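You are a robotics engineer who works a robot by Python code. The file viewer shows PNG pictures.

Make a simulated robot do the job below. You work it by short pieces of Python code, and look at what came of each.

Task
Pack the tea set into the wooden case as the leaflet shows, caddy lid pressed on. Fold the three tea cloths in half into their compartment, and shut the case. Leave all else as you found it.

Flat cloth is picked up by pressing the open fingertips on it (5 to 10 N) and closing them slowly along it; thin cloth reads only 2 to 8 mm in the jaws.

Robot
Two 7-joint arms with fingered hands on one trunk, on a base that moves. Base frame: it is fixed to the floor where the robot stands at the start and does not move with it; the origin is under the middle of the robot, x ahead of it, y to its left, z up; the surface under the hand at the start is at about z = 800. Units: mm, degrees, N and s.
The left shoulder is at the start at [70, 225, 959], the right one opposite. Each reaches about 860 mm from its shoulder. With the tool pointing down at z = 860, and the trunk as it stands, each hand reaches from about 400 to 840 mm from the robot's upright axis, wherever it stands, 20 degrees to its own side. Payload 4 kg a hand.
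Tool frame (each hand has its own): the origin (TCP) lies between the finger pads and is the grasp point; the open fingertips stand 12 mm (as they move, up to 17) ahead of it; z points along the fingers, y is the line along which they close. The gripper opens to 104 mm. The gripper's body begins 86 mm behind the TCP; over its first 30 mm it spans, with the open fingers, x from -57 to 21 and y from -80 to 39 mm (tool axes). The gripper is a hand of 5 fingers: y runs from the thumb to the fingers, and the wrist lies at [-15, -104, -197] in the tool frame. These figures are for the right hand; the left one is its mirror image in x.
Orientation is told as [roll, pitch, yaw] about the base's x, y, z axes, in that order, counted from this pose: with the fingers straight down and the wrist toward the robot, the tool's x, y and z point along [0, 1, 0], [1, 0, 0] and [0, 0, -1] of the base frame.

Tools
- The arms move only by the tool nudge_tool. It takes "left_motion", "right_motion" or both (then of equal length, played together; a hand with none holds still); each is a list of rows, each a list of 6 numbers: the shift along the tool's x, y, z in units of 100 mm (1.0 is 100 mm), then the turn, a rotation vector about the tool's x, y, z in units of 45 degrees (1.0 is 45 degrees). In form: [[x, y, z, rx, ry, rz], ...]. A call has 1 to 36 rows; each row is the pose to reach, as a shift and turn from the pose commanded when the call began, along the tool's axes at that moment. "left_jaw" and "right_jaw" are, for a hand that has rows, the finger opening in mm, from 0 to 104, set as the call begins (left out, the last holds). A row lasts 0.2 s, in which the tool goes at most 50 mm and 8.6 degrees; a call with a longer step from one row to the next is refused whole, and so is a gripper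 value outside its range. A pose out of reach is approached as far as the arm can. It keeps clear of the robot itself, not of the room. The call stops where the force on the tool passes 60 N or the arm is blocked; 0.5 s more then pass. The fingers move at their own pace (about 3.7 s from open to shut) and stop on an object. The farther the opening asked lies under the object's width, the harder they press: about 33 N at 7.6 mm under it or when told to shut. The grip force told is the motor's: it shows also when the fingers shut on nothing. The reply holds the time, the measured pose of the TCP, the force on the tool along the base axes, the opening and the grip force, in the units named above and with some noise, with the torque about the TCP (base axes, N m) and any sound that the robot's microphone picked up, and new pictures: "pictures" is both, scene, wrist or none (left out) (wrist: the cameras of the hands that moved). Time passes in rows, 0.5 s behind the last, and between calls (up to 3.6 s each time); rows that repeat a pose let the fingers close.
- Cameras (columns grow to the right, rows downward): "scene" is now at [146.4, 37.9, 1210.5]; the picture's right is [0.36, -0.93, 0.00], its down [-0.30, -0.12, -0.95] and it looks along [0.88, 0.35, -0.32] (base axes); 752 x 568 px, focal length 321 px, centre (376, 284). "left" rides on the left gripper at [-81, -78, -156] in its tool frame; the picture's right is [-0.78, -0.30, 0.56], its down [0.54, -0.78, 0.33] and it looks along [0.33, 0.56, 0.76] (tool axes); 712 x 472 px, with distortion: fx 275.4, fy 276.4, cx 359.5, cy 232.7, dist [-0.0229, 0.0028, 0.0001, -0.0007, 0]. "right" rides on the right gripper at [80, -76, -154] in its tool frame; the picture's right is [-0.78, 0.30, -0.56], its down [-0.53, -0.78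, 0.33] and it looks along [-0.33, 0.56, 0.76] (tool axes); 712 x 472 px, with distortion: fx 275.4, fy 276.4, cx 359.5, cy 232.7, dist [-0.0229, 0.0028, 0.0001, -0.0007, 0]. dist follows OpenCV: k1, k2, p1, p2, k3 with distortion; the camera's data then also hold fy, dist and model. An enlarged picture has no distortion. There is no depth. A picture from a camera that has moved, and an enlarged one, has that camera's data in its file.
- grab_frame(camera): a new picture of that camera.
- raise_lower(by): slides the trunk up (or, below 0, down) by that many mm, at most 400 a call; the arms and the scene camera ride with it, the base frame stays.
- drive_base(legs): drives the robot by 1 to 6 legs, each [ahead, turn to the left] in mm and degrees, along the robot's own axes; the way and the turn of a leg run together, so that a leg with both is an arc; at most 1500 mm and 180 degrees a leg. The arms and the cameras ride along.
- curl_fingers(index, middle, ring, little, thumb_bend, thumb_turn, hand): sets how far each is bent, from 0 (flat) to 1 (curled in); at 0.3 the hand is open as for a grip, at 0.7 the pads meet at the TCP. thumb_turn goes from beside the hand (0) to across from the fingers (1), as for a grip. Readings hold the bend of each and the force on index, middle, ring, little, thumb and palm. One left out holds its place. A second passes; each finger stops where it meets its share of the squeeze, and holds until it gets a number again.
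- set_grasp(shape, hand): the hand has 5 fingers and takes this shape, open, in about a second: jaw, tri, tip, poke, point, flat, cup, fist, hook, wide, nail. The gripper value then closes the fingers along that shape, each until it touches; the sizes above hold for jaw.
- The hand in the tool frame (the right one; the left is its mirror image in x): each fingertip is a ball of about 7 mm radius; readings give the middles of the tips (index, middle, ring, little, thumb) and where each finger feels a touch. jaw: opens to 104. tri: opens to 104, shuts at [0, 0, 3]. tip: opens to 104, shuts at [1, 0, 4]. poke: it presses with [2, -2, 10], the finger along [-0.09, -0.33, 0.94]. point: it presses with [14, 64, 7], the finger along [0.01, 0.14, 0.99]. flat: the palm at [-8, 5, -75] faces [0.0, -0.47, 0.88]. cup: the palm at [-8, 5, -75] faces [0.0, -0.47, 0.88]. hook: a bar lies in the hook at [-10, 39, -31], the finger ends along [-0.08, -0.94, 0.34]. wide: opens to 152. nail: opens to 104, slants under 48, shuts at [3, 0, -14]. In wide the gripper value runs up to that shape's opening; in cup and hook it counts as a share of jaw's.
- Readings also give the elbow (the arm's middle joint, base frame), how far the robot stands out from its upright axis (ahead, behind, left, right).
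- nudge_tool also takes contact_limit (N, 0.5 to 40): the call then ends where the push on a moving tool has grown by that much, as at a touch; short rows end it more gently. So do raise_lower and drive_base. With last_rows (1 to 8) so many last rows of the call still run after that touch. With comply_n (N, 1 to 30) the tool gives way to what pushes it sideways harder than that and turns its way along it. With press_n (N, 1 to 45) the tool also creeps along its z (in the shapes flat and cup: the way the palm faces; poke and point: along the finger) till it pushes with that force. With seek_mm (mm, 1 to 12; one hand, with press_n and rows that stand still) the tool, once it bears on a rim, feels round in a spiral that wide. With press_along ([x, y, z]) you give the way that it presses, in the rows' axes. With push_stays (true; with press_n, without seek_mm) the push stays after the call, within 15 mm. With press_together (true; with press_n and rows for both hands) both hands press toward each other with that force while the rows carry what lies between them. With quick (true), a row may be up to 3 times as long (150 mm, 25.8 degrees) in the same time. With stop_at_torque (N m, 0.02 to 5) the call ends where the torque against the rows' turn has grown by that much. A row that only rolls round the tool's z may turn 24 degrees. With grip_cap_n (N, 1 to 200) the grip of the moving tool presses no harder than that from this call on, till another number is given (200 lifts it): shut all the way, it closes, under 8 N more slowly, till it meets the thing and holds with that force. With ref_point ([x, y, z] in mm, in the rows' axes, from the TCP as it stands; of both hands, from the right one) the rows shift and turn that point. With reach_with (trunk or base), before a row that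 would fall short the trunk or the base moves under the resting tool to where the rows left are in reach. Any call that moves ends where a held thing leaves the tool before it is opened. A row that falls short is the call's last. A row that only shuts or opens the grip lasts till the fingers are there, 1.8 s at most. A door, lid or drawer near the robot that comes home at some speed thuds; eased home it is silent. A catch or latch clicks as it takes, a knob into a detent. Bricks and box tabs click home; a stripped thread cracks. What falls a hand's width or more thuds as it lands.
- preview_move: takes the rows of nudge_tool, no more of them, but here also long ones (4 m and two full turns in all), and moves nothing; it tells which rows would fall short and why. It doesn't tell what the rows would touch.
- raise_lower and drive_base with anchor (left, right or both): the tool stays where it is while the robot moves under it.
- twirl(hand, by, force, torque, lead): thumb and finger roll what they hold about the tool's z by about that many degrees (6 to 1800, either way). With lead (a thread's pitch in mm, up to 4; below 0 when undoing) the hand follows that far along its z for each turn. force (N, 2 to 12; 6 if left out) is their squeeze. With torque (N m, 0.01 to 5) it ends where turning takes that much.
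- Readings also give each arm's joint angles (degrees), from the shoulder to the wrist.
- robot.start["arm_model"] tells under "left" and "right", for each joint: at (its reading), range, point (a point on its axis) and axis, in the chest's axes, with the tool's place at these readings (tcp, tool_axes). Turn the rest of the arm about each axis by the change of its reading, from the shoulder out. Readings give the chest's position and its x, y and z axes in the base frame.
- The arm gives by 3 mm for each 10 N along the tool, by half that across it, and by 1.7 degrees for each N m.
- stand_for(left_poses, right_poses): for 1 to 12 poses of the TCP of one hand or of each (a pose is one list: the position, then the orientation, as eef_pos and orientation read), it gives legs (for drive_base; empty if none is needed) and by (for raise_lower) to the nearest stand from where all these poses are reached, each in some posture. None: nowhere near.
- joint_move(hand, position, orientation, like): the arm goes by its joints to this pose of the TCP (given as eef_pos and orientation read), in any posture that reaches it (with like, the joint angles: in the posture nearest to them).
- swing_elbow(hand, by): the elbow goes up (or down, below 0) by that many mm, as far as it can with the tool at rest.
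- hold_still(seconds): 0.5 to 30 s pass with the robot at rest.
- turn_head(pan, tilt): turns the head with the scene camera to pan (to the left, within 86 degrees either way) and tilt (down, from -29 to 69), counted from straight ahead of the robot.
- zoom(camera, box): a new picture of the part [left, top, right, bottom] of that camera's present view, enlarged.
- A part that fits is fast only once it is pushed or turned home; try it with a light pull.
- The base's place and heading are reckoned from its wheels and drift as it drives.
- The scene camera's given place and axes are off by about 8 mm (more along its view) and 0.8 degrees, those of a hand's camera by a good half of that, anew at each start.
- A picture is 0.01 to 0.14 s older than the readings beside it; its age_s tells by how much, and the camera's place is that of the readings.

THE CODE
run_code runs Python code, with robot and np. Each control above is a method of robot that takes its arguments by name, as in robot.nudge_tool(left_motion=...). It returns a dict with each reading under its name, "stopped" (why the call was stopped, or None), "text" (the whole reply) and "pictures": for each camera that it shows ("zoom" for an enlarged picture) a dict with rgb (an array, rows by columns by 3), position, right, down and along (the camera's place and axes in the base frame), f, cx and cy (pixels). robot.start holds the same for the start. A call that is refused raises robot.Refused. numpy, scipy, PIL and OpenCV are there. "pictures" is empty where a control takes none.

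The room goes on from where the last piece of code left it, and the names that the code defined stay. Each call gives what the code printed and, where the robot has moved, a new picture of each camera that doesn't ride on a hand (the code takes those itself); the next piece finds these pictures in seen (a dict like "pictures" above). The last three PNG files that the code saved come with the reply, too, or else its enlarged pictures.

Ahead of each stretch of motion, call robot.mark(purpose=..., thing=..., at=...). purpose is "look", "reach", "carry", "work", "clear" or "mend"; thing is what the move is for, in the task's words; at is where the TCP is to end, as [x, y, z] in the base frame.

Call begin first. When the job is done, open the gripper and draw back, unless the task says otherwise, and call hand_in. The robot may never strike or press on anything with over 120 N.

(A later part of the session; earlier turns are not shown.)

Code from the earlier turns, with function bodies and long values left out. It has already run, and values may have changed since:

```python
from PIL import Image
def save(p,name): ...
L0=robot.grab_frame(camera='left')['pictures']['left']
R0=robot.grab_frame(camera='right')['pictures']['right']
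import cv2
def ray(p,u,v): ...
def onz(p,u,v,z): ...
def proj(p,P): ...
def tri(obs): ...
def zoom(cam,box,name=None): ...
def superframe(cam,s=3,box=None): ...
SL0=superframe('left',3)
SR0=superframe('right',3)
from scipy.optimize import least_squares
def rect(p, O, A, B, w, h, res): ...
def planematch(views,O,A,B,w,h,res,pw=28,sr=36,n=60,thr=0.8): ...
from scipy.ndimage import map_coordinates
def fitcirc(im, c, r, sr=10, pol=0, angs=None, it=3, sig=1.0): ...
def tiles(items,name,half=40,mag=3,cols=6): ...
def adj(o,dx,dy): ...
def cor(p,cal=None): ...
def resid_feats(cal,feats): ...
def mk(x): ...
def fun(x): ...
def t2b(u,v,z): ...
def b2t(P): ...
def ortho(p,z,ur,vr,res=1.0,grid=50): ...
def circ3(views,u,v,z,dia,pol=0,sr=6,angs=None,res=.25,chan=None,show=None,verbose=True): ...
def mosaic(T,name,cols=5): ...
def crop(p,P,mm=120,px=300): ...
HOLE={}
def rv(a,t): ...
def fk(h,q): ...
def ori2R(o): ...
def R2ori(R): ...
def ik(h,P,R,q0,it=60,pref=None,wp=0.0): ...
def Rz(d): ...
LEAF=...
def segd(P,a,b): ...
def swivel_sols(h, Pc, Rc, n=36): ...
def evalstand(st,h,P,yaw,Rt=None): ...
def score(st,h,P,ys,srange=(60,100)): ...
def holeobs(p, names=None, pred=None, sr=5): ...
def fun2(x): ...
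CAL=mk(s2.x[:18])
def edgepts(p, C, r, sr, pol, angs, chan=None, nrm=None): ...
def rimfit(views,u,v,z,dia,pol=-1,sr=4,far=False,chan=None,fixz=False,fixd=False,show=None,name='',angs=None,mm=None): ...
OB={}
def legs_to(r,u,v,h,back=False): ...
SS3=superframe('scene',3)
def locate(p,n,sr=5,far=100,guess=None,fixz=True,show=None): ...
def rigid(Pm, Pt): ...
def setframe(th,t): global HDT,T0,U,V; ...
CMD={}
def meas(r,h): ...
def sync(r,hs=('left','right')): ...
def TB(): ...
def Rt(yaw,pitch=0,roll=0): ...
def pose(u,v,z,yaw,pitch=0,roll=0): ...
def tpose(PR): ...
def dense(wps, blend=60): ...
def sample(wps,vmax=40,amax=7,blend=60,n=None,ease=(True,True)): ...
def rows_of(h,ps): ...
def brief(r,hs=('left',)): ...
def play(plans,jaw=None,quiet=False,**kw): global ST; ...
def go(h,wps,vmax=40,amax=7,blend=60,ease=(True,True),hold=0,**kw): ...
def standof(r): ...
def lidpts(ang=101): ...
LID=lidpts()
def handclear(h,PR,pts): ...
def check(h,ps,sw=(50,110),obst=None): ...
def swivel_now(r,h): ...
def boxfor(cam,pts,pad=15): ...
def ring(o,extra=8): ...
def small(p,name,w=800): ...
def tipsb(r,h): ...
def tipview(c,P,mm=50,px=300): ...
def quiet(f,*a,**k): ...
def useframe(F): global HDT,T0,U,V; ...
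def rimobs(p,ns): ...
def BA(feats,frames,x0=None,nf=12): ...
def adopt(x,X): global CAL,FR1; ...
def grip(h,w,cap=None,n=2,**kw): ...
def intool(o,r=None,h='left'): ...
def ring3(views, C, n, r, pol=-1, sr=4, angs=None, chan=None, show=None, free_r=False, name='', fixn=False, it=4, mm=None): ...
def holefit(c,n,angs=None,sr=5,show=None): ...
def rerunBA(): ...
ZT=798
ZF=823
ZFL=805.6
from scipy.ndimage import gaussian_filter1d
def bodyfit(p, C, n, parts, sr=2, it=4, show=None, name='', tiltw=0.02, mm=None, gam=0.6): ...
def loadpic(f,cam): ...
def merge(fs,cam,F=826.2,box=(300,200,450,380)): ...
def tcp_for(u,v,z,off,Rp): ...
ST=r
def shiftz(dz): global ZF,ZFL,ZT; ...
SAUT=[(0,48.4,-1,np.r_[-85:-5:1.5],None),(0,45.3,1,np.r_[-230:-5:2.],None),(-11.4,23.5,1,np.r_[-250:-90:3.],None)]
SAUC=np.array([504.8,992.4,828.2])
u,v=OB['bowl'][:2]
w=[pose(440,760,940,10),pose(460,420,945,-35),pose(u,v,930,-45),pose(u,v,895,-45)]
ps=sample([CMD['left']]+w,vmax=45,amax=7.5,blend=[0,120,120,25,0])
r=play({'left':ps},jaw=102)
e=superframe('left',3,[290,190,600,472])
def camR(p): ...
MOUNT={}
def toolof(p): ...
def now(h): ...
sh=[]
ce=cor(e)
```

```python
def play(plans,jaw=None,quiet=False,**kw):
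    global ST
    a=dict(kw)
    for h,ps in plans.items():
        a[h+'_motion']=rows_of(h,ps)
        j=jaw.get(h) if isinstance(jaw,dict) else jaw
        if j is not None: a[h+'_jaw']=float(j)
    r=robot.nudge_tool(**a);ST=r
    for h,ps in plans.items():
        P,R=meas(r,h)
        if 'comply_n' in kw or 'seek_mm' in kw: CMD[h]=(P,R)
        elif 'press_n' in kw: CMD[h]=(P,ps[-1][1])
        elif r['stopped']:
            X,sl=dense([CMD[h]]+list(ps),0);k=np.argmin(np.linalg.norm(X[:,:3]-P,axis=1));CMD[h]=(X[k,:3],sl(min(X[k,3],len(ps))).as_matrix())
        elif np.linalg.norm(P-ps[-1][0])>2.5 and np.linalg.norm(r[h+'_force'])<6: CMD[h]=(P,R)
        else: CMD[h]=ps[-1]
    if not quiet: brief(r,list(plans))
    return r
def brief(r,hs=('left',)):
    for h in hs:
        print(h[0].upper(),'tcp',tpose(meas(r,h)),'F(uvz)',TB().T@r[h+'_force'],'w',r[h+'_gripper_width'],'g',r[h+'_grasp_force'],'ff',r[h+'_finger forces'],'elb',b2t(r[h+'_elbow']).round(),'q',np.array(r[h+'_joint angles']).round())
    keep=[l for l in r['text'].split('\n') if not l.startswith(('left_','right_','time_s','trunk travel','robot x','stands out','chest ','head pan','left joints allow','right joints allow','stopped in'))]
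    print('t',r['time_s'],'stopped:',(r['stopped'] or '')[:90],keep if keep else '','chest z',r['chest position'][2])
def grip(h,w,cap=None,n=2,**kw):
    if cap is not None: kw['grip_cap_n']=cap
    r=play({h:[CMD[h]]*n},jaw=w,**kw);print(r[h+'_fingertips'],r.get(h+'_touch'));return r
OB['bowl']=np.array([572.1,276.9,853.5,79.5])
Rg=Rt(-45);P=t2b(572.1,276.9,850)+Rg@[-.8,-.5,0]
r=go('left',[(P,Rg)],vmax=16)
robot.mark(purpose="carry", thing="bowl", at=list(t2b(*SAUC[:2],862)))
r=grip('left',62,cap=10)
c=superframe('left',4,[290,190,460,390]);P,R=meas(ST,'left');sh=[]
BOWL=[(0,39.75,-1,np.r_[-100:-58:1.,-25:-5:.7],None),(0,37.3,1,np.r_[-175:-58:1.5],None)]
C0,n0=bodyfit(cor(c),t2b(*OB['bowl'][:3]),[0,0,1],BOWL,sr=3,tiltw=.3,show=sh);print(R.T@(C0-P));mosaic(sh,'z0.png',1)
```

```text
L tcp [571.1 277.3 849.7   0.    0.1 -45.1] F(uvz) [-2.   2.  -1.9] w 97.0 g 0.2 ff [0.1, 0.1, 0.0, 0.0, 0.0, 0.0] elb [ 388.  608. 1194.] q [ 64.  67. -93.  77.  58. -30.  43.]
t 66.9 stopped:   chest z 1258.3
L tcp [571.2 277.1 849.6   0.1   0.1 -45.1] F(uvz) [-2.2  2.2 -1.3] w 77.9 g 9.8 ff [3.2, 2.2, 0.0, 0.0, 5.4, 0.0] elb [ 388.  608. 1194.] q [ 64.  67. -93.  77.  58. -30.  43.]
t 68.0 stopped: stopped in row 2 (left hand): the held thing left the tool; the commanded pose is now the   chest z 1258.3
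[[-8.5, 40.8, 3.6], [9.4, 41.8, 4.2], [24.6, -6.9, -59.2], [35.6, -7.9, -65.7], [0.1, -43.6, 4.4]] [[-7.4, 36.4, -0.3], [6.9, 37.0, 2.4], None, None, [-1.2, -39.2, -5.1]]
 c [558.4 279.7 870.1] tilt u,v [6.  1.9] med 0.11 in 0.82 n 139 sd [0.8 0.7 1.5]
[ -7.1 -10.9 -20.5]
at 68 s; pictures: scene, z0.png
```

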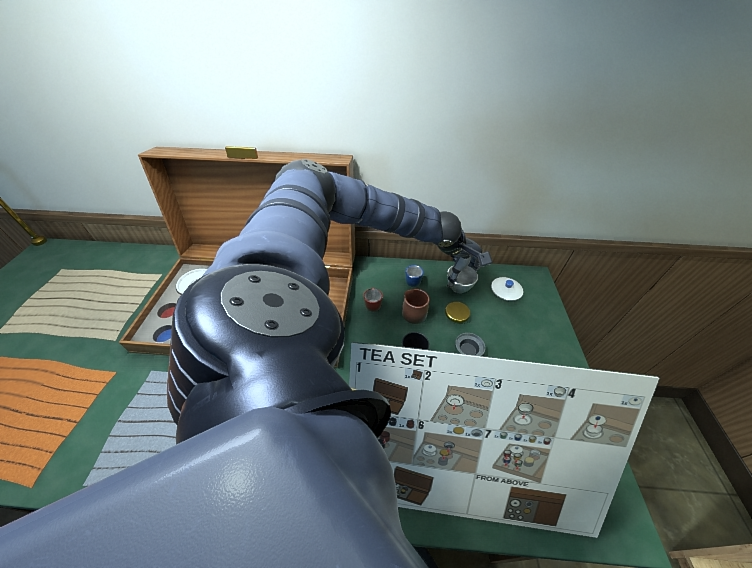

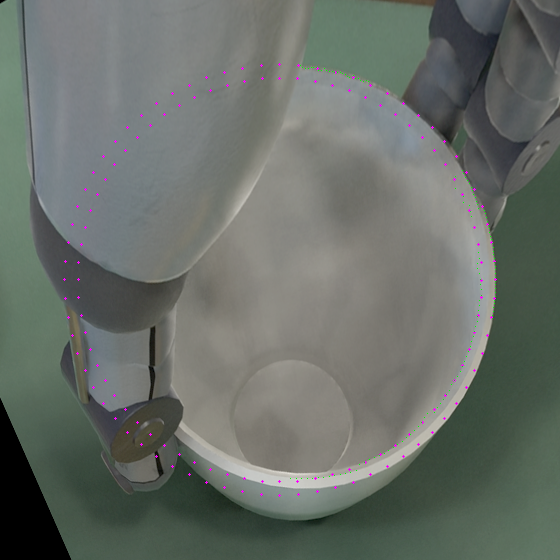

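```python
print(ST['stopped'])
sh=[]
BOWL=[(0,39.75,-1,np.r_[-175:-62:1.5,-25:-5:.7],None),(0,37.3,1,np.r_[-175:-62:1.5],None)]
for g in ([1,0,-4],[1,-1,-8]):
    C0,n0=bodyfit(cor(c),P+R@g,[0,0,1],BOWL,sr=1.5,tiltw=.05,show=sh);print(R.T@(C0-P))
zs=dict(zoom('scene',[420,245,510,313]),cam='scene')
sh.append(cv2.resize(zs['rgb'][:,92:660],(560,560)))
mosaic([cv2.resize(s_,(450,450)) for s_ in sh],'z0.png',3)
```

```text
stopped in row 2 (left hand): the held thing left the tool; the commanded pose is now the measured one
 c [543.5 285.2 894.3] tilt u,v [15.6  0.3] med 0.25 in 0.68 n 133 sd [0.9 0.8 1.7]
[-13.8 -25.4 -44.7]
 c [515.9 294.3 947.8] tilt u,v [ 22.7 -15.7] med 0.30 in 0.68 n 132 sd [0.9 0.7 2.1]
[-26.8 -51.4 -98.1]
at 68 s; pictures: z0.png
```

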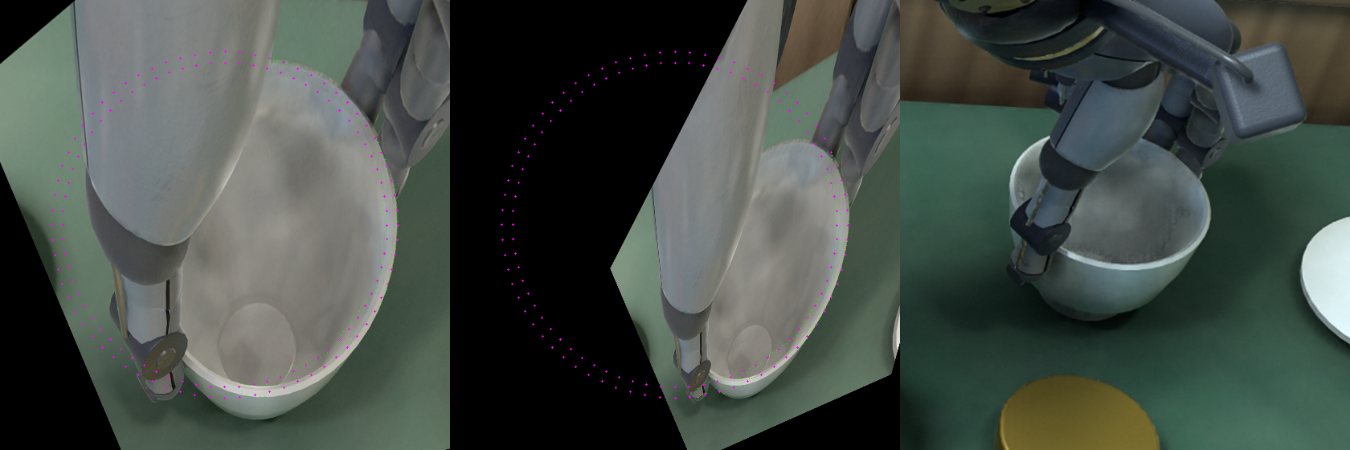

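```python
def bodyfit2(views,C,n,sr=2,it=5,show=None,name='',tiltw=.05,mm=None,gam=.7,px=400):
    # views: list of (p, parts); parts (dz,r,pol,angs,chan); residuals scaled to constant range
    C=np.array(C,float);n=np.array(n,float)/np.linalg.norm(n);Ci=C.copy()
    ims=[cv2.GaussianBlur((p['rgb'].astype(np.float32)/255)**gam*255,(0,0),.9) for p,_ in views]
    def basis(p,C,n):
        a=C-p['position'];a-=n*(a@n);a/=np.linalg.norm(a);return a,np.cross(n,a)
    for k in range(it):
        E=[]
        for (p,parts),im in zip(views,ims):
            a,b=basis(p,C,n)
            for dz,r,pol,angs,chan in parts:
                th=np.radians(angs);rr=r+np.arange(-sr,sr+1e-6,.05);d=np.outer(np.cos(th),a)+np.outer(np.sin(th),b)
                uv=proj(p,(C+dz*n+d[:,None,:]*rr[None,:,None]).reshape(-1,3)).reshape(len(th),len(rr),2)
                v=np.stack([map_coordinates(im[...,c],[uv[...,1]-.5,uv[...,0]-.5],order=1,mode='nearest') for c in range(3)],-1)
                g=gaussian_filter1d(v,2,axis=1,order=1);g=np.linalg.norm(g,axis=2) if pol==0 else pol*(g.mean(2) if chan is None else g@np.array(chan,float))
                kk=g.argmax(1);w=g.max(1);ok=(kk>0)&(kk<len(rr)-1)&(w>.15*np.median(w));e=uv[np.arange(len(th)),kk][ok]
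                E.append((p,dz,r,((e[:,0:1]-p['cx'])/p['f'])*p['right']+((e[:,1:2]-p['cy'])/p['f'])*p['down']+p['along']))
        a,b=basis(views[0][0],C,n)
        def f(x):
            nn=n+x[3]*a/100+x[4]*b/100;nn/=np.linalg.norm(nn);o=[]
            for p,dz,r,D in E:
                c=x[:3]+dz*nn;P=p['position']+D*(((c-p['position'])@nn)/(D@nn))[:,None]
                o.append((np.linalg.norm(P-c,axis=1)-r)*np.linalg.norm(Ci-p['position'])/np.linalg.norm(c-p['position']))
            o=np.concatenate(o)/.25
            return np.r_[np.sign(o)*np.sqrt(np.log1p(o*o)),nn[:2]*100*tiltw*4,(x[:3]-Ci)*.15]
        s=least_squares(f,np.r_[C,0,0]);C=s.x[:3];n=n+s.x[3]*a/100+s.x[4]*b/100;n/=np.linalg.norm(n);sr=max(.8,sr*.65)
    e=np.sqrt(np.expm1(s.fun[:-5]**2))*.25
    print(name,'c',b2t(C),'tilt u,v',np.degrees((TB().T@n)[:2]),'med %.2f in %.2f n %d'%(np.median(e),(e<.4).mean(),len(e)))
    if show is not None:
        for p,parts in views:
            a,b=basis(p,C,n);h=(mm or 2*max(q[1] for q in parts)+24)/2;N=px;res=2*h/N;O=C+h*a+h*b
            o=(((rect(p,O,-b,-a,N,N,res)/255.)**gam)*255).astype(np.uint8).copy()
            def put(P,col,rad):
                D=P-p['position'];Q=p['position']+D*(((C-p['position'])@n)/(D@n))[:,None]
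                for q in Q: cv2.circle(o,(int(round(-(q-O)@b/res-.5)),int(round(-(q-O)@a/res-.5))),rad,col,-1)
            for pp,dz,r,D in E:
                if pp is p: t=np.radians(np.arange(0,360,7.5));put(C+dz*n+r*(np.outer(np.cos(t),a)+np.outer(np.sin(t),b)),(255,0,255),1);put(p['position']+D*100,(0,255,0),0)
            show.append(o)
    return C,n
sh=[]
BOWL=[(0,39.75,-1,np.r_[-175:-62:1.5,-30:-5:.7],None)]
C0,n0=bodyfit2([(cor(c),BOWL),(cor(zs),[(0,39.75,-1,np.r_[-190:-60:2.,55:100:2.],None)])],t2b(*OB['bowl'][:3]),[0,0,1],sr=3,show=sh);print(R.T@(C0-P))
C0,n0=bodyfit2([(cor(c),BOWL)],C0,n0,sr=1.5,show=sh);print(R.T@(C0-P))
mosaic(sh,'z0.png',3)
```

```text
c [570.1 275.3 853.1] tilt u,v [-0.  -0.1] med 0.09 in 0.86 n 200
[-2.   0.5 -3.5]
 c [568.3 275.8 855.9] tilt u,v [ 1.2 -0.2] med 0.05 in 0.95 n 112
[-2.9 -1.1 -6.3]
at 68 s; pictures: z0.png
```

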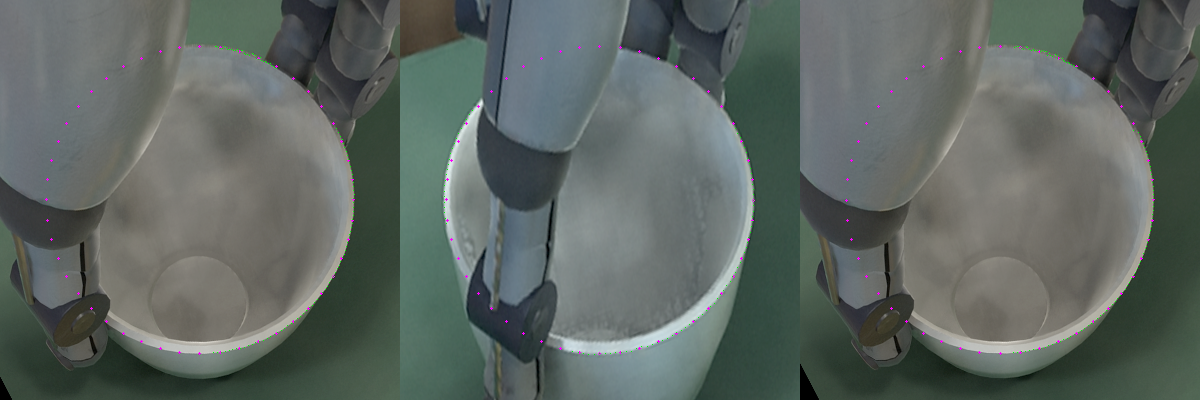

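```python
r=grip('left',60,cap=10,n=1)
assert min(r['left_finger forces'][i] for i in (0,1,4))>1.5
u,v,z=tpose(CMD['left'])[:3];off=np.array([-2,.5,-3.5]);Rp=Rt(45);Pp=t2b(*SAUC[:2],0)-Rp@off;Pp[2]=0
w=[pose(u-2,v,945,-45),pose(450,470,955,-25),pose(455,860,945,30),(Pp+[0,0,930],Rp),(Pp+[0,0,895],Rp)]
ps=sample([CMD['left']]+w,vmax=42,amax=7,blend=[0,50,120,120,30,0]);check('left',ps)
r=play({'left':ps});print(r['left_fingertips'],r['left_touch'])
c2=superframe('left',4,[290,190,480,400]);P,R=meas(ST,'left');sh=[]
C0,n0=bodyfit2([(cor(c2),BOWL)],P+R@off,[0,0,1],sr=2,show=sh,tiltw=.2);print(R.T@(C0-P))
sh.append(cv2.resize(c2['rgb'],(400,400)));mosaic(sh,'z0.png',2)
```

```text
L tcp [571.2 277.1 849.5   0.    0.1 -45.1] F(uvz) [-2.1  2.4 -1.3] w 72.9 g 9.8 ff [4.9, 3.3, 0.1, 0.0, 8.3, 0.1] elb [ 388.  608. 1193.] q [ 64.  67. -93.  77.  58. -30.  43.]
t 68.5 stopped:   chest z 1258.3
[[-8.9, 40.8, 3.7], [8.8, 40.8, 3.8], [24.9, -7.4, -63.3], [35.8, -8.0, -68.7], [0.1, -43.6, 4.4]] [[-8.5, 37.4, 0.9], [6.4, 36.2, 1.5], None, None, [-0.8, -39.7, -6.1]]
rows 24 hand clear 28 (row 23) arm by swivel {60: 129, 80: 108, 100: 81} reach 308 538
L tcp [504.6 994.5 896.5   0.1  -0.1  44.7] F(uvz) [ 1.6  3.3 -1.2] w 70.6 g 10.2 ff [4.7, 3.6, 0.0, 0.0, 8.1, 0.0] elb [ 204.  856. 1304.] q [  72.  126. -129.   73.   69.  -21.   79.]
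t 73.8 stopped:   chest z 1259.2
[[-9.1, 39.5, 3.5], [9.3, 39.8, 3.7], [25.1, -3.8, -65.8], [36.9, -4.8, -70.5], [0.2, -44.2, 3.9]] [[-8.8, 35.7, 1.0], [7.5, 36.0, 1.9], None, None, [-1.1, -40.2, -5.2]]
 c [506.5 994.9 897.9] tilt u,v [-0.2  0.5] med 0.05 in 0.96 n 83
[-1.   1.7 -1.4]
at 74 s; pictures: scene, z0.png
```

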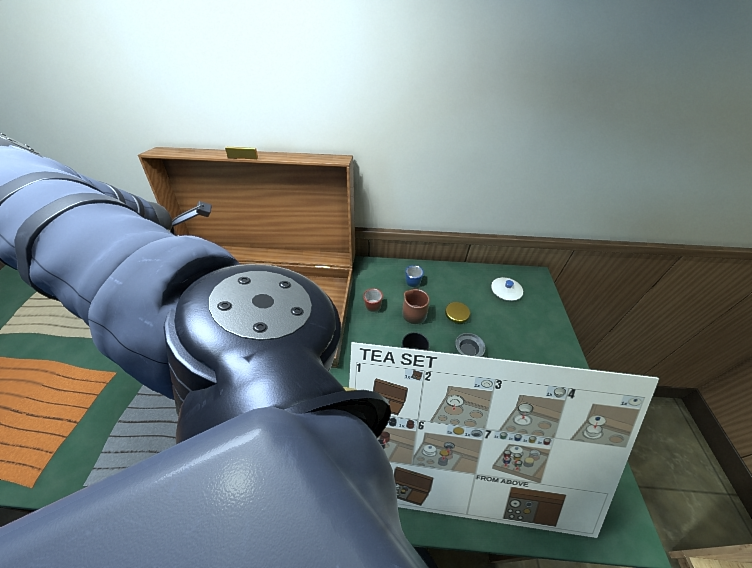

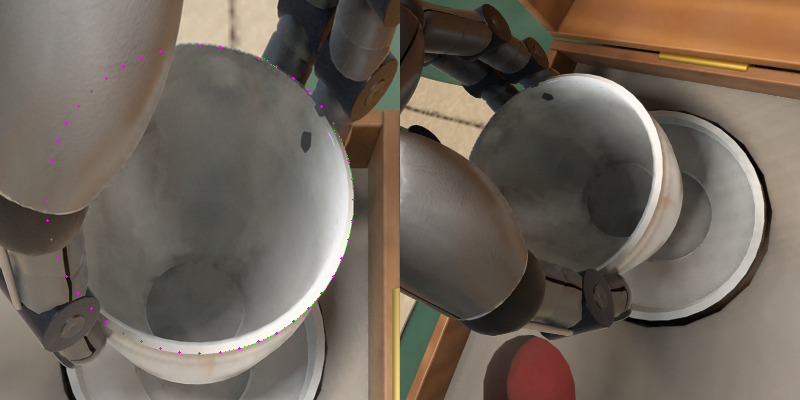

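```python
o=rimfit([cor(c2)],*SAUC,96.8,sr=1.5,fixz=True,fixd=True,angs=np.arange(-170,-20,2.),name='saucer')
off=np.array([-1.7,.7,-3]);Pp=t2b(*(SAUC[:2]+o[:2])/2,0)-Rp@off;Pp[2]=0
Pm,Rm=meas(ST,'left');CMD['left']=(Pm,CMD['left'][1])
r=go('left',[(Pp+[0,0,872],Rp)],vmax=12,ease=(True,False),quiet=True)
r=go('left',[(Pp+[0,0,856],Rp)],vmax=2.5,contact_limit=5,ease=(False,False));print(r['left_fingertips'],r['left_touch'])
c2=superframe('left',4,[290,190,480,400]);P,R=meas(ST,'left');sh=[]
C0,n0=bodyfit2([(cor(c2),BOWL)],P+R@off,[0,0,1],sr=2,show=sh,tiltw=.2);print(R.T@(C0-P))
sh.append(cv2.resize(c2['rgb'],(400,400)));mosaic(sh,'z0.png',2)
```

```text
saucer c [504.8 991.6 828.2] dia 96.8 med 0.01 in 1.00 n 75
L tcp [503.1 992.1 861.    0.1  -0.1  44.8] F(uvz) [ 1.6  1.2 -1.2] w 71.6 g 9.8 ff [5.1, 3.8, 0.0, 0.0, 8.5, 0.1] elb [ 209.  856. 1277.] q [  79.  124. -136.   70.   62.  -20.   84.]
t 77.0 stopped: stopped in row 7 (left hand): the force on the tool changed by as much as was asked; the c  chest z 1259.2
[[-9.1, 39.5, 3.5], [8.9, 39.8, 3.0], [25.1, -3.8, -65.8], [36.9, -4.8, -70.5], [1.0, -43.6, 4.0]] [[-8.5, 36.3, 0.9], [7.5, 35.6, 1.5], None, None, [-1.2, -39.7, -6.1]]
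 c [504.  989.3 867.6] tilt u,v [0.4 0.2] med 0.05 in 0.98 n 105
[-2.6 -1.3 -6.6]
at 77 s; pictures: scene, z0.png
```

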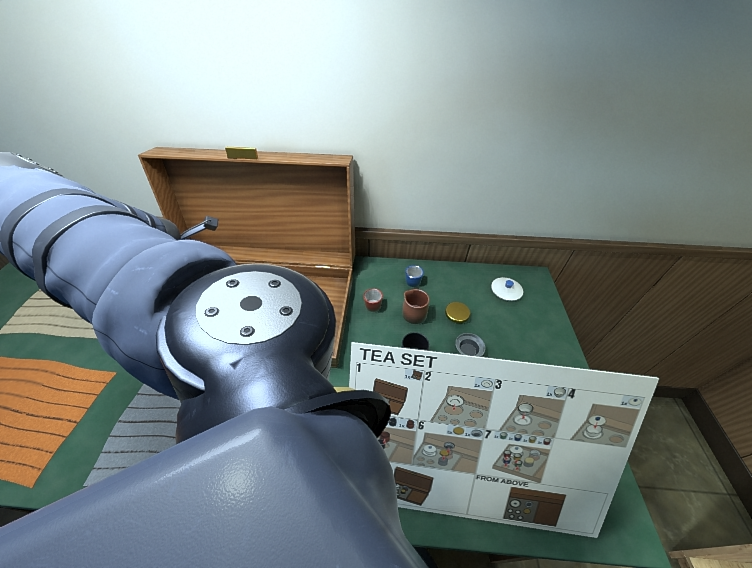

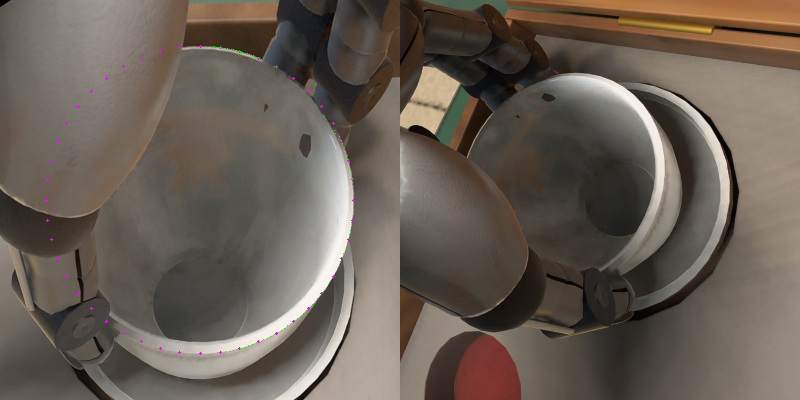

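```python
def release(h,w,n=1):
    r=grip(h,w,n=n);assert max(r[h+'_finger forces'])<1.0,'still touching';return r
robot.mark(purpose="clear", thing="bowl", at=list(t2b(485,965,935)))
r=release('left',96)
u,v,z=tpose(CMD['left'])[:3]
r=go('left',[pose(u,v,900,45),pose(u-20,v-28,940,36)],vmax=30,blend=20)
e=superframe('left',3,[290,190,560,440]);ce=cor(e);sh=[]
BOWLT=[(0,39.75,-1,np.r_[-190:30:2.],None)]
C0,n0=bodyfit2([(ce,BOWLT)],t2b(504.8,992,865),[0,0,1],sr=3,show=sh,tiltw=.1)
o=rimfit([ce],504.8,992,865,79.5,sr=3,fixz=True,angs=np.arange(0,360,3.),name='bowl z865')
sh.append(cv2.resize(e['rgb'],(432,400)));Image.fromarray(np.hstack(sh)).save('z0.png')
```

```text
L tcp [503.4 992.2 860.3   0.1  -0.1  44.8] F(uvz) [ 1.8  1.4 -2. ] w 95.4 g 0.1 ff [0.0, 0.0, 0.0, 0.1, 0.1, 0.0] elb [ 211.  855. 1276.] q [  79.  124. -136.   69.   63.  -20.   84.]
t 78.5 stopped:   chest z 1259.2
[[-8.7, 55.3, 4.5], [8.0, 55.1, 2.5], [24.7, -7.1, -56.1], [36.5, -9.2, -62.5], [0.2, -55.4, 2.9]] None
L tcp [483.1 964.1 939.6   0.   -0.2  36. ] F(uvz) [ 4.2  1.  -1.8] w 95.4 g 0.2 ff [0.0, 0.0, 0.1, 0.0, 0.0, 0.0] elb [ 168.  859. 1348.] q [  63.  134. -120.   86.   65.  -19.   76.]
t 80.1 stopped:   chest z 1259.2
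 c [503.2 988.1 869.4] tilt u,v [0.6 0.4] med 0.05 in 0.93 n 110
bowl z865 c [503.9 990.6 865. ] dia 80.6 med 0.10 in 0.93 n 109
at 80 s; pictures: scene, z0.png
```

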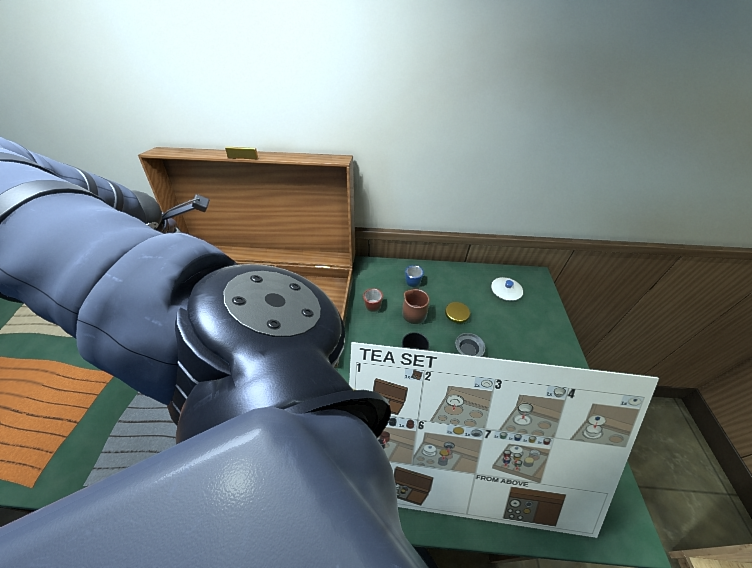

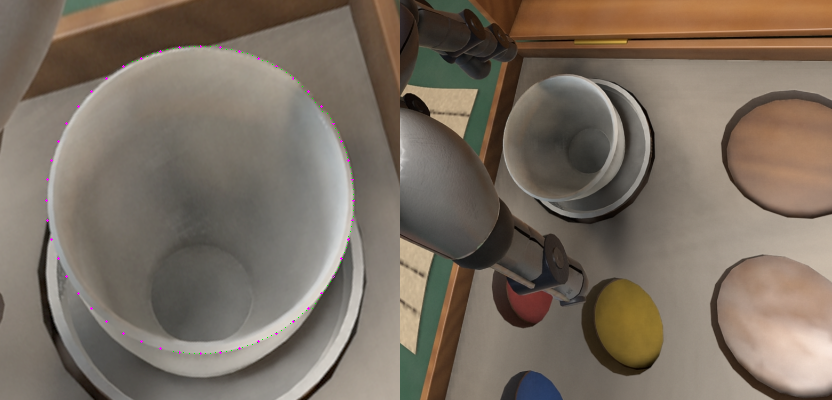

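```python
o=rimfit([ce,cor(c2)],503.9,990.6,866,80.2,sr=1.5,angs=np.arange(-70,60,2.),name='bowl 2 views')
BOWLC=np.array([503.9,990.6,865.3])
u,v=OB['glid'][:2];print(OB['glid'],OB['knob'])
robot.mark(purpose="reach", thing="bowl lid", at=list(t2b(u,v,829)))
w=[pose(440,760,945,10),pose(460,400,945,-35),pose(u,v,920,-42),pose(u,v,872,-42)]
ps=sample([CMD['left']]+w,vmax=45,amax=7.5,blend=[0,120,120,30,0]);check('left',ps)
r=play({'left':ps},jaw=48);print(swivel_now(r,'left'),r['left_fingertips'])
e=superframe('left',3,[290,190,560,440]);ce=cor(e);sh=[]
o=rimfit([ce],*OB['glid'],sr=3,fixz=True,angs=np.arange(0,360,3.),name='glid',show=sh)
zs=dict(zoom('scene',[462,250,552,318]),cam='scene')
o2=rimfit([ce,cor(zs)],*OB['knob'],pol=1,chan=(1,0,-1),far=80,sr=3,name='knob',show=sh)
sh.append(cv2.resize(e['rgb'],(200,200)));mosaic(sh,'z0.png',4)
```

```text
bowl 2 views c [504.1 989.4 866.8] dia 79.2 med 0.10 in 0.85 n 120
[573.5 144.4 808.9  84.8] [573.5 144.4 832.2  20.1]
rows 23 hand clear 51 (row 10) arm by swivel {60: 113, 80: 91, 100: 64} reach 313 582
L tcp [571.4 143.5 869.7   0.1   0.2 -42.2] F(uvz) [ 0.1  2.9 -3.1] w 47.5 g 0.2 ff [0.1, 0.1, 0.0, 0.1, 0.0, 0.0] elb [ 381.  485. 1183.] q [ 73.  46. -96.  57.  63. -37.  43.]
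t 85.0 stopped:   chest z 1257.9
(np.float64(78.0), 92) [[-8.9, 31.7, 4.6], [9.6, 31.1, 3.5], [24.7, -7.1, -56.1], [37.1, -8.3, -62.6], [0.3, -31.8, 2.6]]
glid c [573.1 144.  808.9] dia 84.2 med 0.00 in 1.00 n 105
knob c [573.  144.1 832.3] dia 20.3 med 0.02 in 0.94 n 90
at 85 s; pictures: scene, z0.png
```

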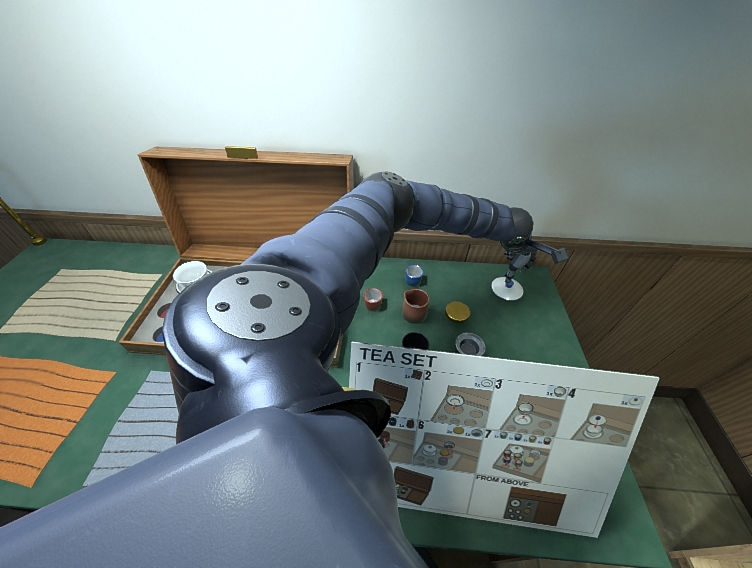

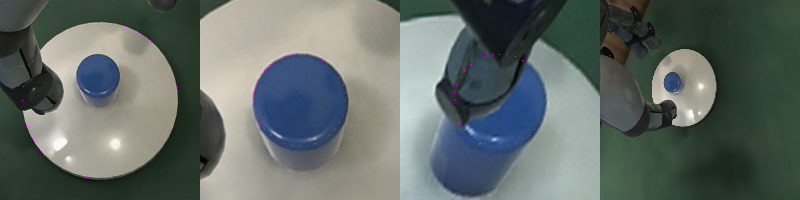

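```python
zb=dict(zoom('scene',[150,240,240,308]),cam='scene');sh=[]
o=rimfit([cor(zb),cor(c2)],503.9,990.6,866,80.2,sr=2,angs=np.arange(-70,60,2.),name='bowl 2 views',show=sh)
save(zb,'z1.png')
Rg=Rt(-42);CMD['left']=(meas(ST,'left')[0],CMD['left'][1]);P=t2b(573.1,144.1,829.5)
r=go('left',[(P,Rg)],vmax=14)
robot.mark(purpose="carry", thing="bowl lid", at=list(t2b(*BOWLC[:2],888)))
r=grip('left',0,cap=8,n=2)
c=superframe('left',4,[290,190,460,390]);small(c,'z0.png',500)
```

```text
bowl 2 views c [503.7 990.4 866.3] dia 80.5 med 0.08 in 0.98 n 112
L tcp [572.8 144.1 828.9  -0.2   0.  -42.1] F(uvz) [-1.8  2.4 -2.2] w 47.5 g 0.1 ff [0.0, 0.0, 0.0, 0.0, 0.1, 0.1] elb [ 371.  472. 1160.] q [ 68.  42. -95.  50.  64. -32.  42.]
t 86.7 stopped:   chest z 1257.9
L tcp [573.  143.8 831.6  -0.2  -0.3 -42.1] F(uvz) [-0.7  1.6  1.9] w 9.2 g 7.9 ff [10.4, 4.3, 0.0, 0.0, 8.7, 0.0] elb [ 372.  472. 1161.] q [ 68.  42. -95.  50.  64. -32.  42.]
t 89.0 stopped:   chest z 1257.9
[[-9.1, 8.7, 5.4], [8.8, 11.4, 3.1], [24.4, -7.0, -61.4], [36.5, -8.3, -66.7], [-0.2, -18.6, 3.3]] [[-5.7, 8.6, 9.4], [5.6, 6.8, 3.4], None, None, [1.3, -11.3, 3.3]]
at 89 s; pictures: scene, z1.png, z0.png
```

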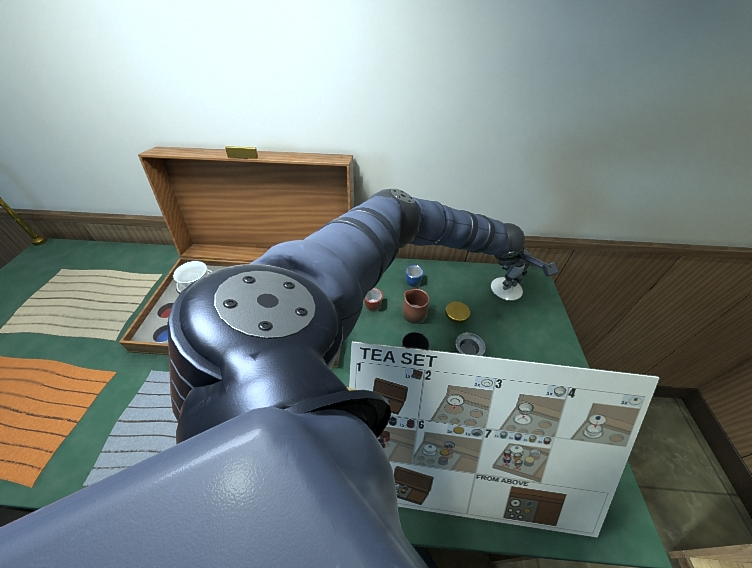

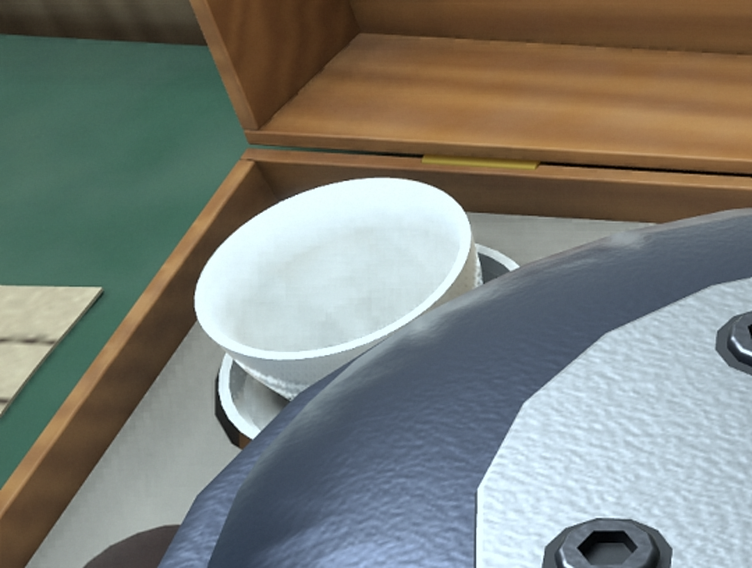

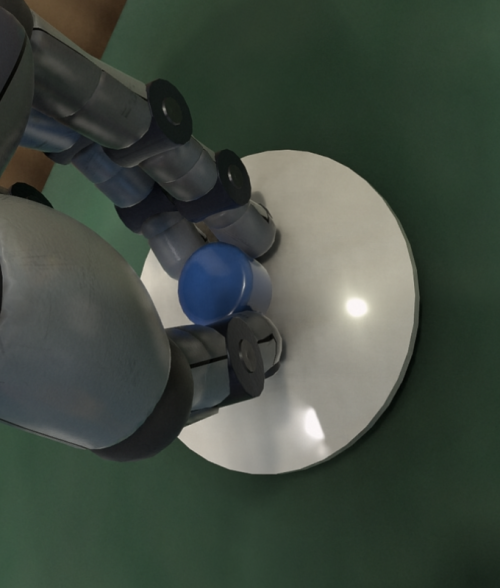

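```python
BOWLC=np.array([503.8,990.5,866.0])
P,R=meas(ST,'left');sh=[]
GL=[(0,42.1,-1,np.r_[-200:-62:1.5],None),(23.3,10.15,1,np.r_[-70:70:3.],(1,0,-1))]
C0,n0=bodyfit2([(cor(c),GL)],t2b(573.1,144.1,808.9),[0,0,1],sr=3,show=sh,tiltw=.2);off=R.T@(C0-P);print(off)
o=rimfit([cor(c)],573.1,144.1,808.9,84.2,sr=3,fixz=True,angs=np.arange(-130,120,2.),name='glid');off=intool(o);print(off)
u,v,z=tpose(CMD['left'])[:3];Rp=Rt(45);Pp=t2b(*BOWLC[:2],0)-Rp@off;Pp[2]=0
w=[pose(u-4,v+3,935,-42),pose(450,440,955,-25),pose(455,860,955,30),(Pp+[0,0,945],Rp),(Pp+[0,0,915],Rp)]
ps=sample([CMD['left']]+w,vmax=42,amax=7,blend=[0,50,120,120,25,0]);check('left',ps)
r=play({'left':ps});print(r['left_fingertips'],r['left_touch'])
c2=superframe('left',4,[290,190,480,400]);P,R=meas(ST,'left')
C0,n0=bodyfit2([(cor(c2),GL)],P+R@off,[0,0,1],sr=3,show=sh,tiltw=.02);print(R.T@(C0-P))
sh.append(cv2.resize(c2['rgb'],(400,400)));mosaic(sh,'z0.png',3)
```

```text
c [570.9 146.  812.2] tilt u,v [-1.7 -1.5] med 0.06 in 0.94 n 139
[ 0.3 -3.1 19.4]
glid c [572.9 145.7 808.9] dia 84.4 med 0.01 in 1.00 n 65
[ 1.4 -1.5 22.7]
rows 27 hand clear 31 (row 26) arm by swivel {60: 101, 80: 80, 100: 54} reach 305 591
L tcp [505.1 990.9 912.9   0.    0.   45.1] F(uvz) [ 0.3  2.5 -1.3] w 9.6 g 8.4 ff [7.3, 4.2, 0.0, 0.0, 8.6, 0.0] elb [ 191.  861. 1309.] q [  72.  128. -125.   75.   69.  -25.   76.]
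t 94.9 stopped:   chest z 1259.5
[[-9.1, 8.7, 5.4], [8.7, 11.9, 4.1], [26.5, -3.8, -65.0], [37.2, -4.9, -70.3], [0.4, -17.3, 3.4]] [[-5.7, 7.3, 5.8], [5.8, 7.8, 2.7], None, None, [-0.2, -11.8, 3.2]]
 c [502.4 989.5 893.9] tilt u,v [ 4.2 -3.2] med 0.09 in 0.92 n 138
[ 0.9 -2.9 19. ]
at 95 s; pictures: scene, z0.png
```

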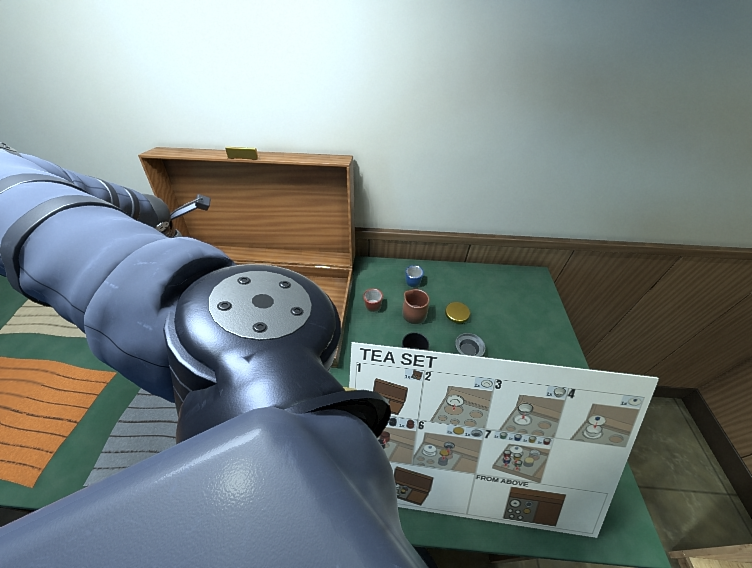

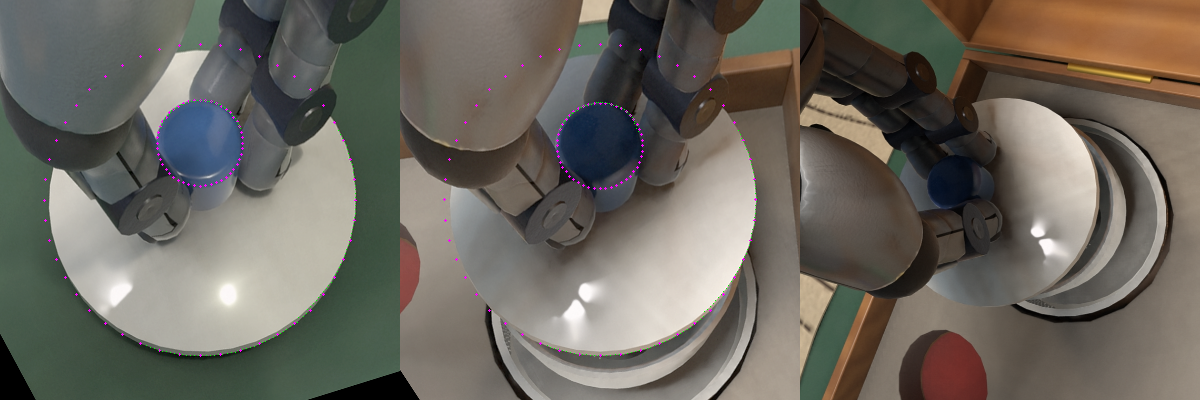

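```python
sh=[]
GL=[(0,42.1,-1,np.r_[-100:-62:1.,-270:-245:1.],None),(-2,42.1,-1,np.r_[-225:-135:1.5],None),(23.3,10.15,1,np.r_[-70:70:3.],(1,0,-1))]
Pq,Rq=toolof(c)
Ca,na=bodyfit2([(cor(c),GL)],t2b(572.9,145.7,808.9),[0,0,1],sr=2,show=sh,tiltw=.02);print(Rq.T@(Ca-Pq))
GL2=[(0,42.1,0,np.r_[-100:-62:1.,-270:-245:1.],None),(0,42.1,-1,np.r_[-225:-110:1.5],None),(23.3,10.15,1,np.r_[-70:70:3.],(1,0,-1))]
for tl in ([0,0,1],n0):
    Cb,nb=bodyfit2([(cor(c2),GL2)],P+R@[2,-1.5,22],tl,sr=2.5,show=sh,tiltw=.02);print(R.T@(Cb-P))
mosaic(sh,'z0.png',3)
```

```text
c [572.2 145.6 809.8] tilt u,v [-0.1 -0.2] med 0.06 in 0.96 n 170
[ 1.  -2.  21.9]
 c [502.4 989.5 893.8] tilt u,v [ 4.2 -2.8] med 0.10 in 0.92 n 158
[ 0.9 -2.9 19.1]
 c [502.8 991.1 890.7] tilt u,v [ 2.6 -0.1] med 0.05 in 0.98 n 186
[ 1.7 -1.5 22.2]
at 95 s; pictures: z0.png
```

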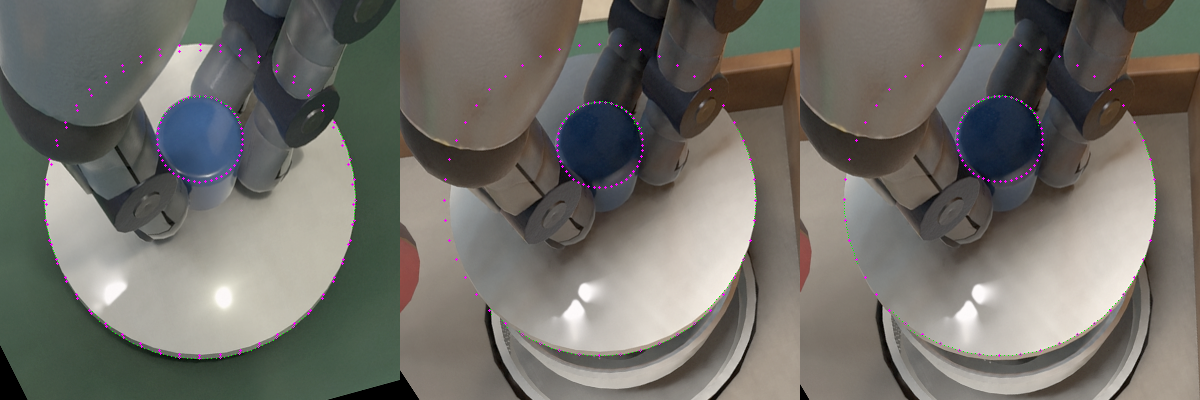

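```python
def levelled(R,n,frac=1.0):
    ax=np.cross(n,[0,0,1.]);s_=np.linalg.norm(ax)
    return R if s_<1e-6 else rv(ax/s_,np.arcsin(s_)*frac)@R
def setdown(h,off,Rp,uv,z_start,z_end,v1=12,v2=2.5,lim=5):
    # object reference point (tool offset off) goes over uv; z are heights of that point
    Pm,Rm=meas(ST,h);CMD[h]=(Pm,CMD[h][1])
    A=t2b(*uv,z_start)-Rp@off;B=t2b(*uv,z_end)-Rp@off
    go(h,[(A,Rp)],vmax=v1,amax=3,ease=(True,False),quiet=True)
    r=go(h,[(B,Rp)],vmax=v2,contact_limit=lim,ease=(False,False));P,R=meas(r,h);print('ref at',b2t(P+R@off),r[h+'_touch']);return r
off=np.array([1.5,-1.6,22.2]);Rp=levelled(CMD['left'][1],nb,.9)
r=setdown('left',off,Rp,BOWLC[:2],877,863)
c2=superframe('left',4,[290,190,480,400]);P,R=meas(ST,'left');sh=[]
Cb,nb=bodyfit2([(cor(c2),GL2)],P+R@off,[0,0,1],sr=2,show=sh,tiltw=.02);print(R.T@(Cb-P))
sh.append(cv2.resize(c2['rgb'],(400,400)));mosaic(sh,'z0.png',2)
```

```text
L tcp [505.  991.1 892.3  -1.6  -1.4  45.1] F(uvz) [-0.7  1.8  0. ] w 9.2 g 7.7 ff [4.3, 5.6, 0.0, 0.1, 8.6, 0.0] elb [ 187.  864. 1290.] q [  77.  128. -129.   74.   61.  -23.   83.]
t 97.5 stopped: stopped in row 6 (left hand): the force on the tool changed by as much as was asked; the c  chest z 1259.4
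ref at [503.7 991.  870. ] [[-7.4, 4.8, 4.6], [6.1, 7.9, 8.0], None, None, [0.6, -12.4, 2.0]]
 c [503.6 990.8 870.1] tilt u,v [0.4 1.1] med 0.05 in 0.89 n 177
[ 1.4 -1.8 22.1]
at 98 s; pictures: scene, z0.png
```

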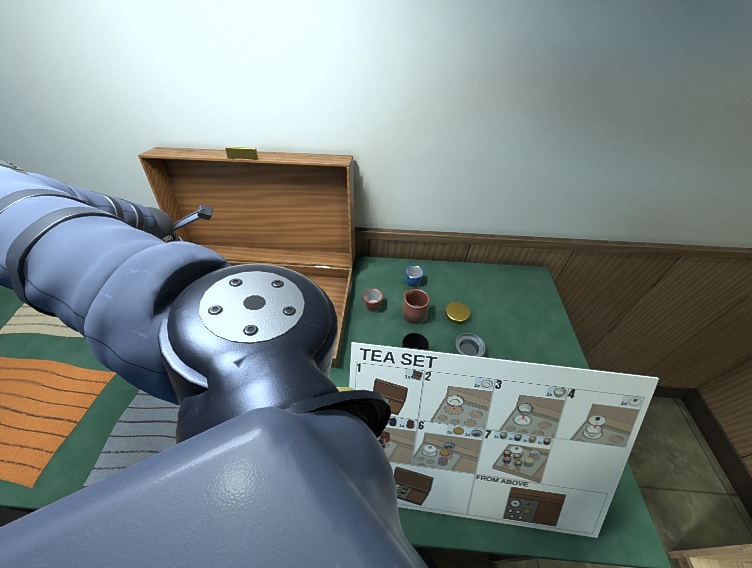

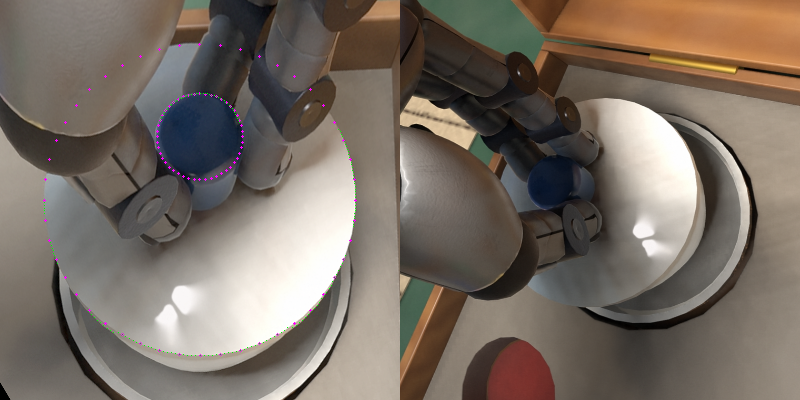

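```python
robot.mark(purpose="clear", thing="bowl lid", at=list(t2b(485,965,945)))
r=release('left',45)
u,v,z=tpose(CMD['left'])[:3];cu,cv=OB['caddy'][:2];print(OB['caddy'])
for yw in (-70,-85,-100):
    w=[pose(u,v,935,45),pose(440,760,950,0),pose(400,480,945,yw+10),pose(cu,cv,925,yw),pose(cu,cv,858,yw)]
    ps=sample([CMD['left']]+w,vmax=45,amax=7.5,blend=[0,30,120,100,25,0]);check('left',ps)
```

```text
L tcp [505.2 990.9 892.   -1.6  -1.4  45. ] F(uvz) [-1.   1.5 -2.2] w 44.6 g 0.0 ff [0.0, 0.0, 0.0, 0.0, 0.0, 0.0] elb [ 188.  865. 1290.] q [  77.  128. -129.   74.   61.  -23.   82.]
t 99.2 stopped:   chest z 1259.4
[[-9.0, 28.8, 4.1], [7.7, 30.2, 4.1], [25.1, -8.1, -55.9], [36.8, -7.9, -62.2], [0.2, -30.8, 3.4]] None
[340.2 403.1 862.3  60.4]
rows 22 hand clear 1 (row 18) arm by swivel {60: 64, 80: 62, 100: 56} reach 298 531
rows 24 hand clear 15 (row 20) arm by swivel {60: 91, 80: 87, 100: 80} reach 321 531
rows 26 hand clear 31 (row 0) arm by swivel {60: 116, 80: 110, 100: 100} reach 344 531
at 99 s; pictures: scene
```

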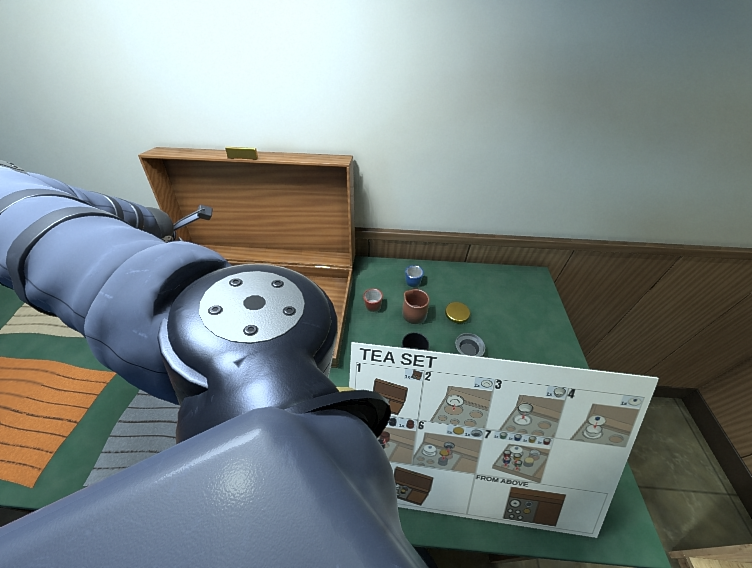

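```python
robot.mark(purpose="reach", thing="caddy", at=list(t2b(cu,cv,859)))
yw=-100;w=[pose(u,v,935,45),pose(440,760,950,0),pose(400,480,945,yw+10),pose(cu,cv,930,yw),pose(cu,cv,897,yw)]
ps=sample([CMD['left']]+w,vmax=45,amax=7.5,blend=[0,30,120,100,25,0])
r=play({'left':ps},jaw=84);print(swivel_now(r,'left'),r['left_fingertips'])
e=superframe('left',3,[290,190,560,440]);ce=cor(e);sh=[]
o=rimfit([ce],*OB['caddy'],sr=2,pol=1,chan=(-1,1,0),fixz=True,far=95,name='caddy',show=sh)
zb=dict(zoom('scene',[150,230,240,298]),cam='scene')
sh=[cv2.resize(sh[0],(400,400)),cv2.resize(e['rgb'],(432,400)),cv2.resize(zb['rgb'],(530,400))];Image.fromarray(np.hstack(sh)).save('z0.png')
```

```text
L tcp [ 341.1  403.   897.8    0.1   -0.2 -100. ] F(uvz) [-3.2  0.5 -3.3] w 83.8 g 0.1 ff [0.1, 0.0, 0.1, 0.1, 0.0, 0.1] elb [ 361.  680. 1351.] q [-23. 110. -29. 121.  11.   5.  62.]
t 104.7 stopped:   chest z 1259.4
(np.float64(39.0), 122) [[-9.0, 48.0, 3.5], [7.8, 49.4, 4.5], [24.5, -7.4, -56.1], [36.8, -7.9, -62.2], [0.0, -49.5, 2.3]]
caddy c [340.  402.6 862.3] dia 59.8 med 0.05 in 1.00 n 64
at 105 s; pictures: scene, z0.png
```

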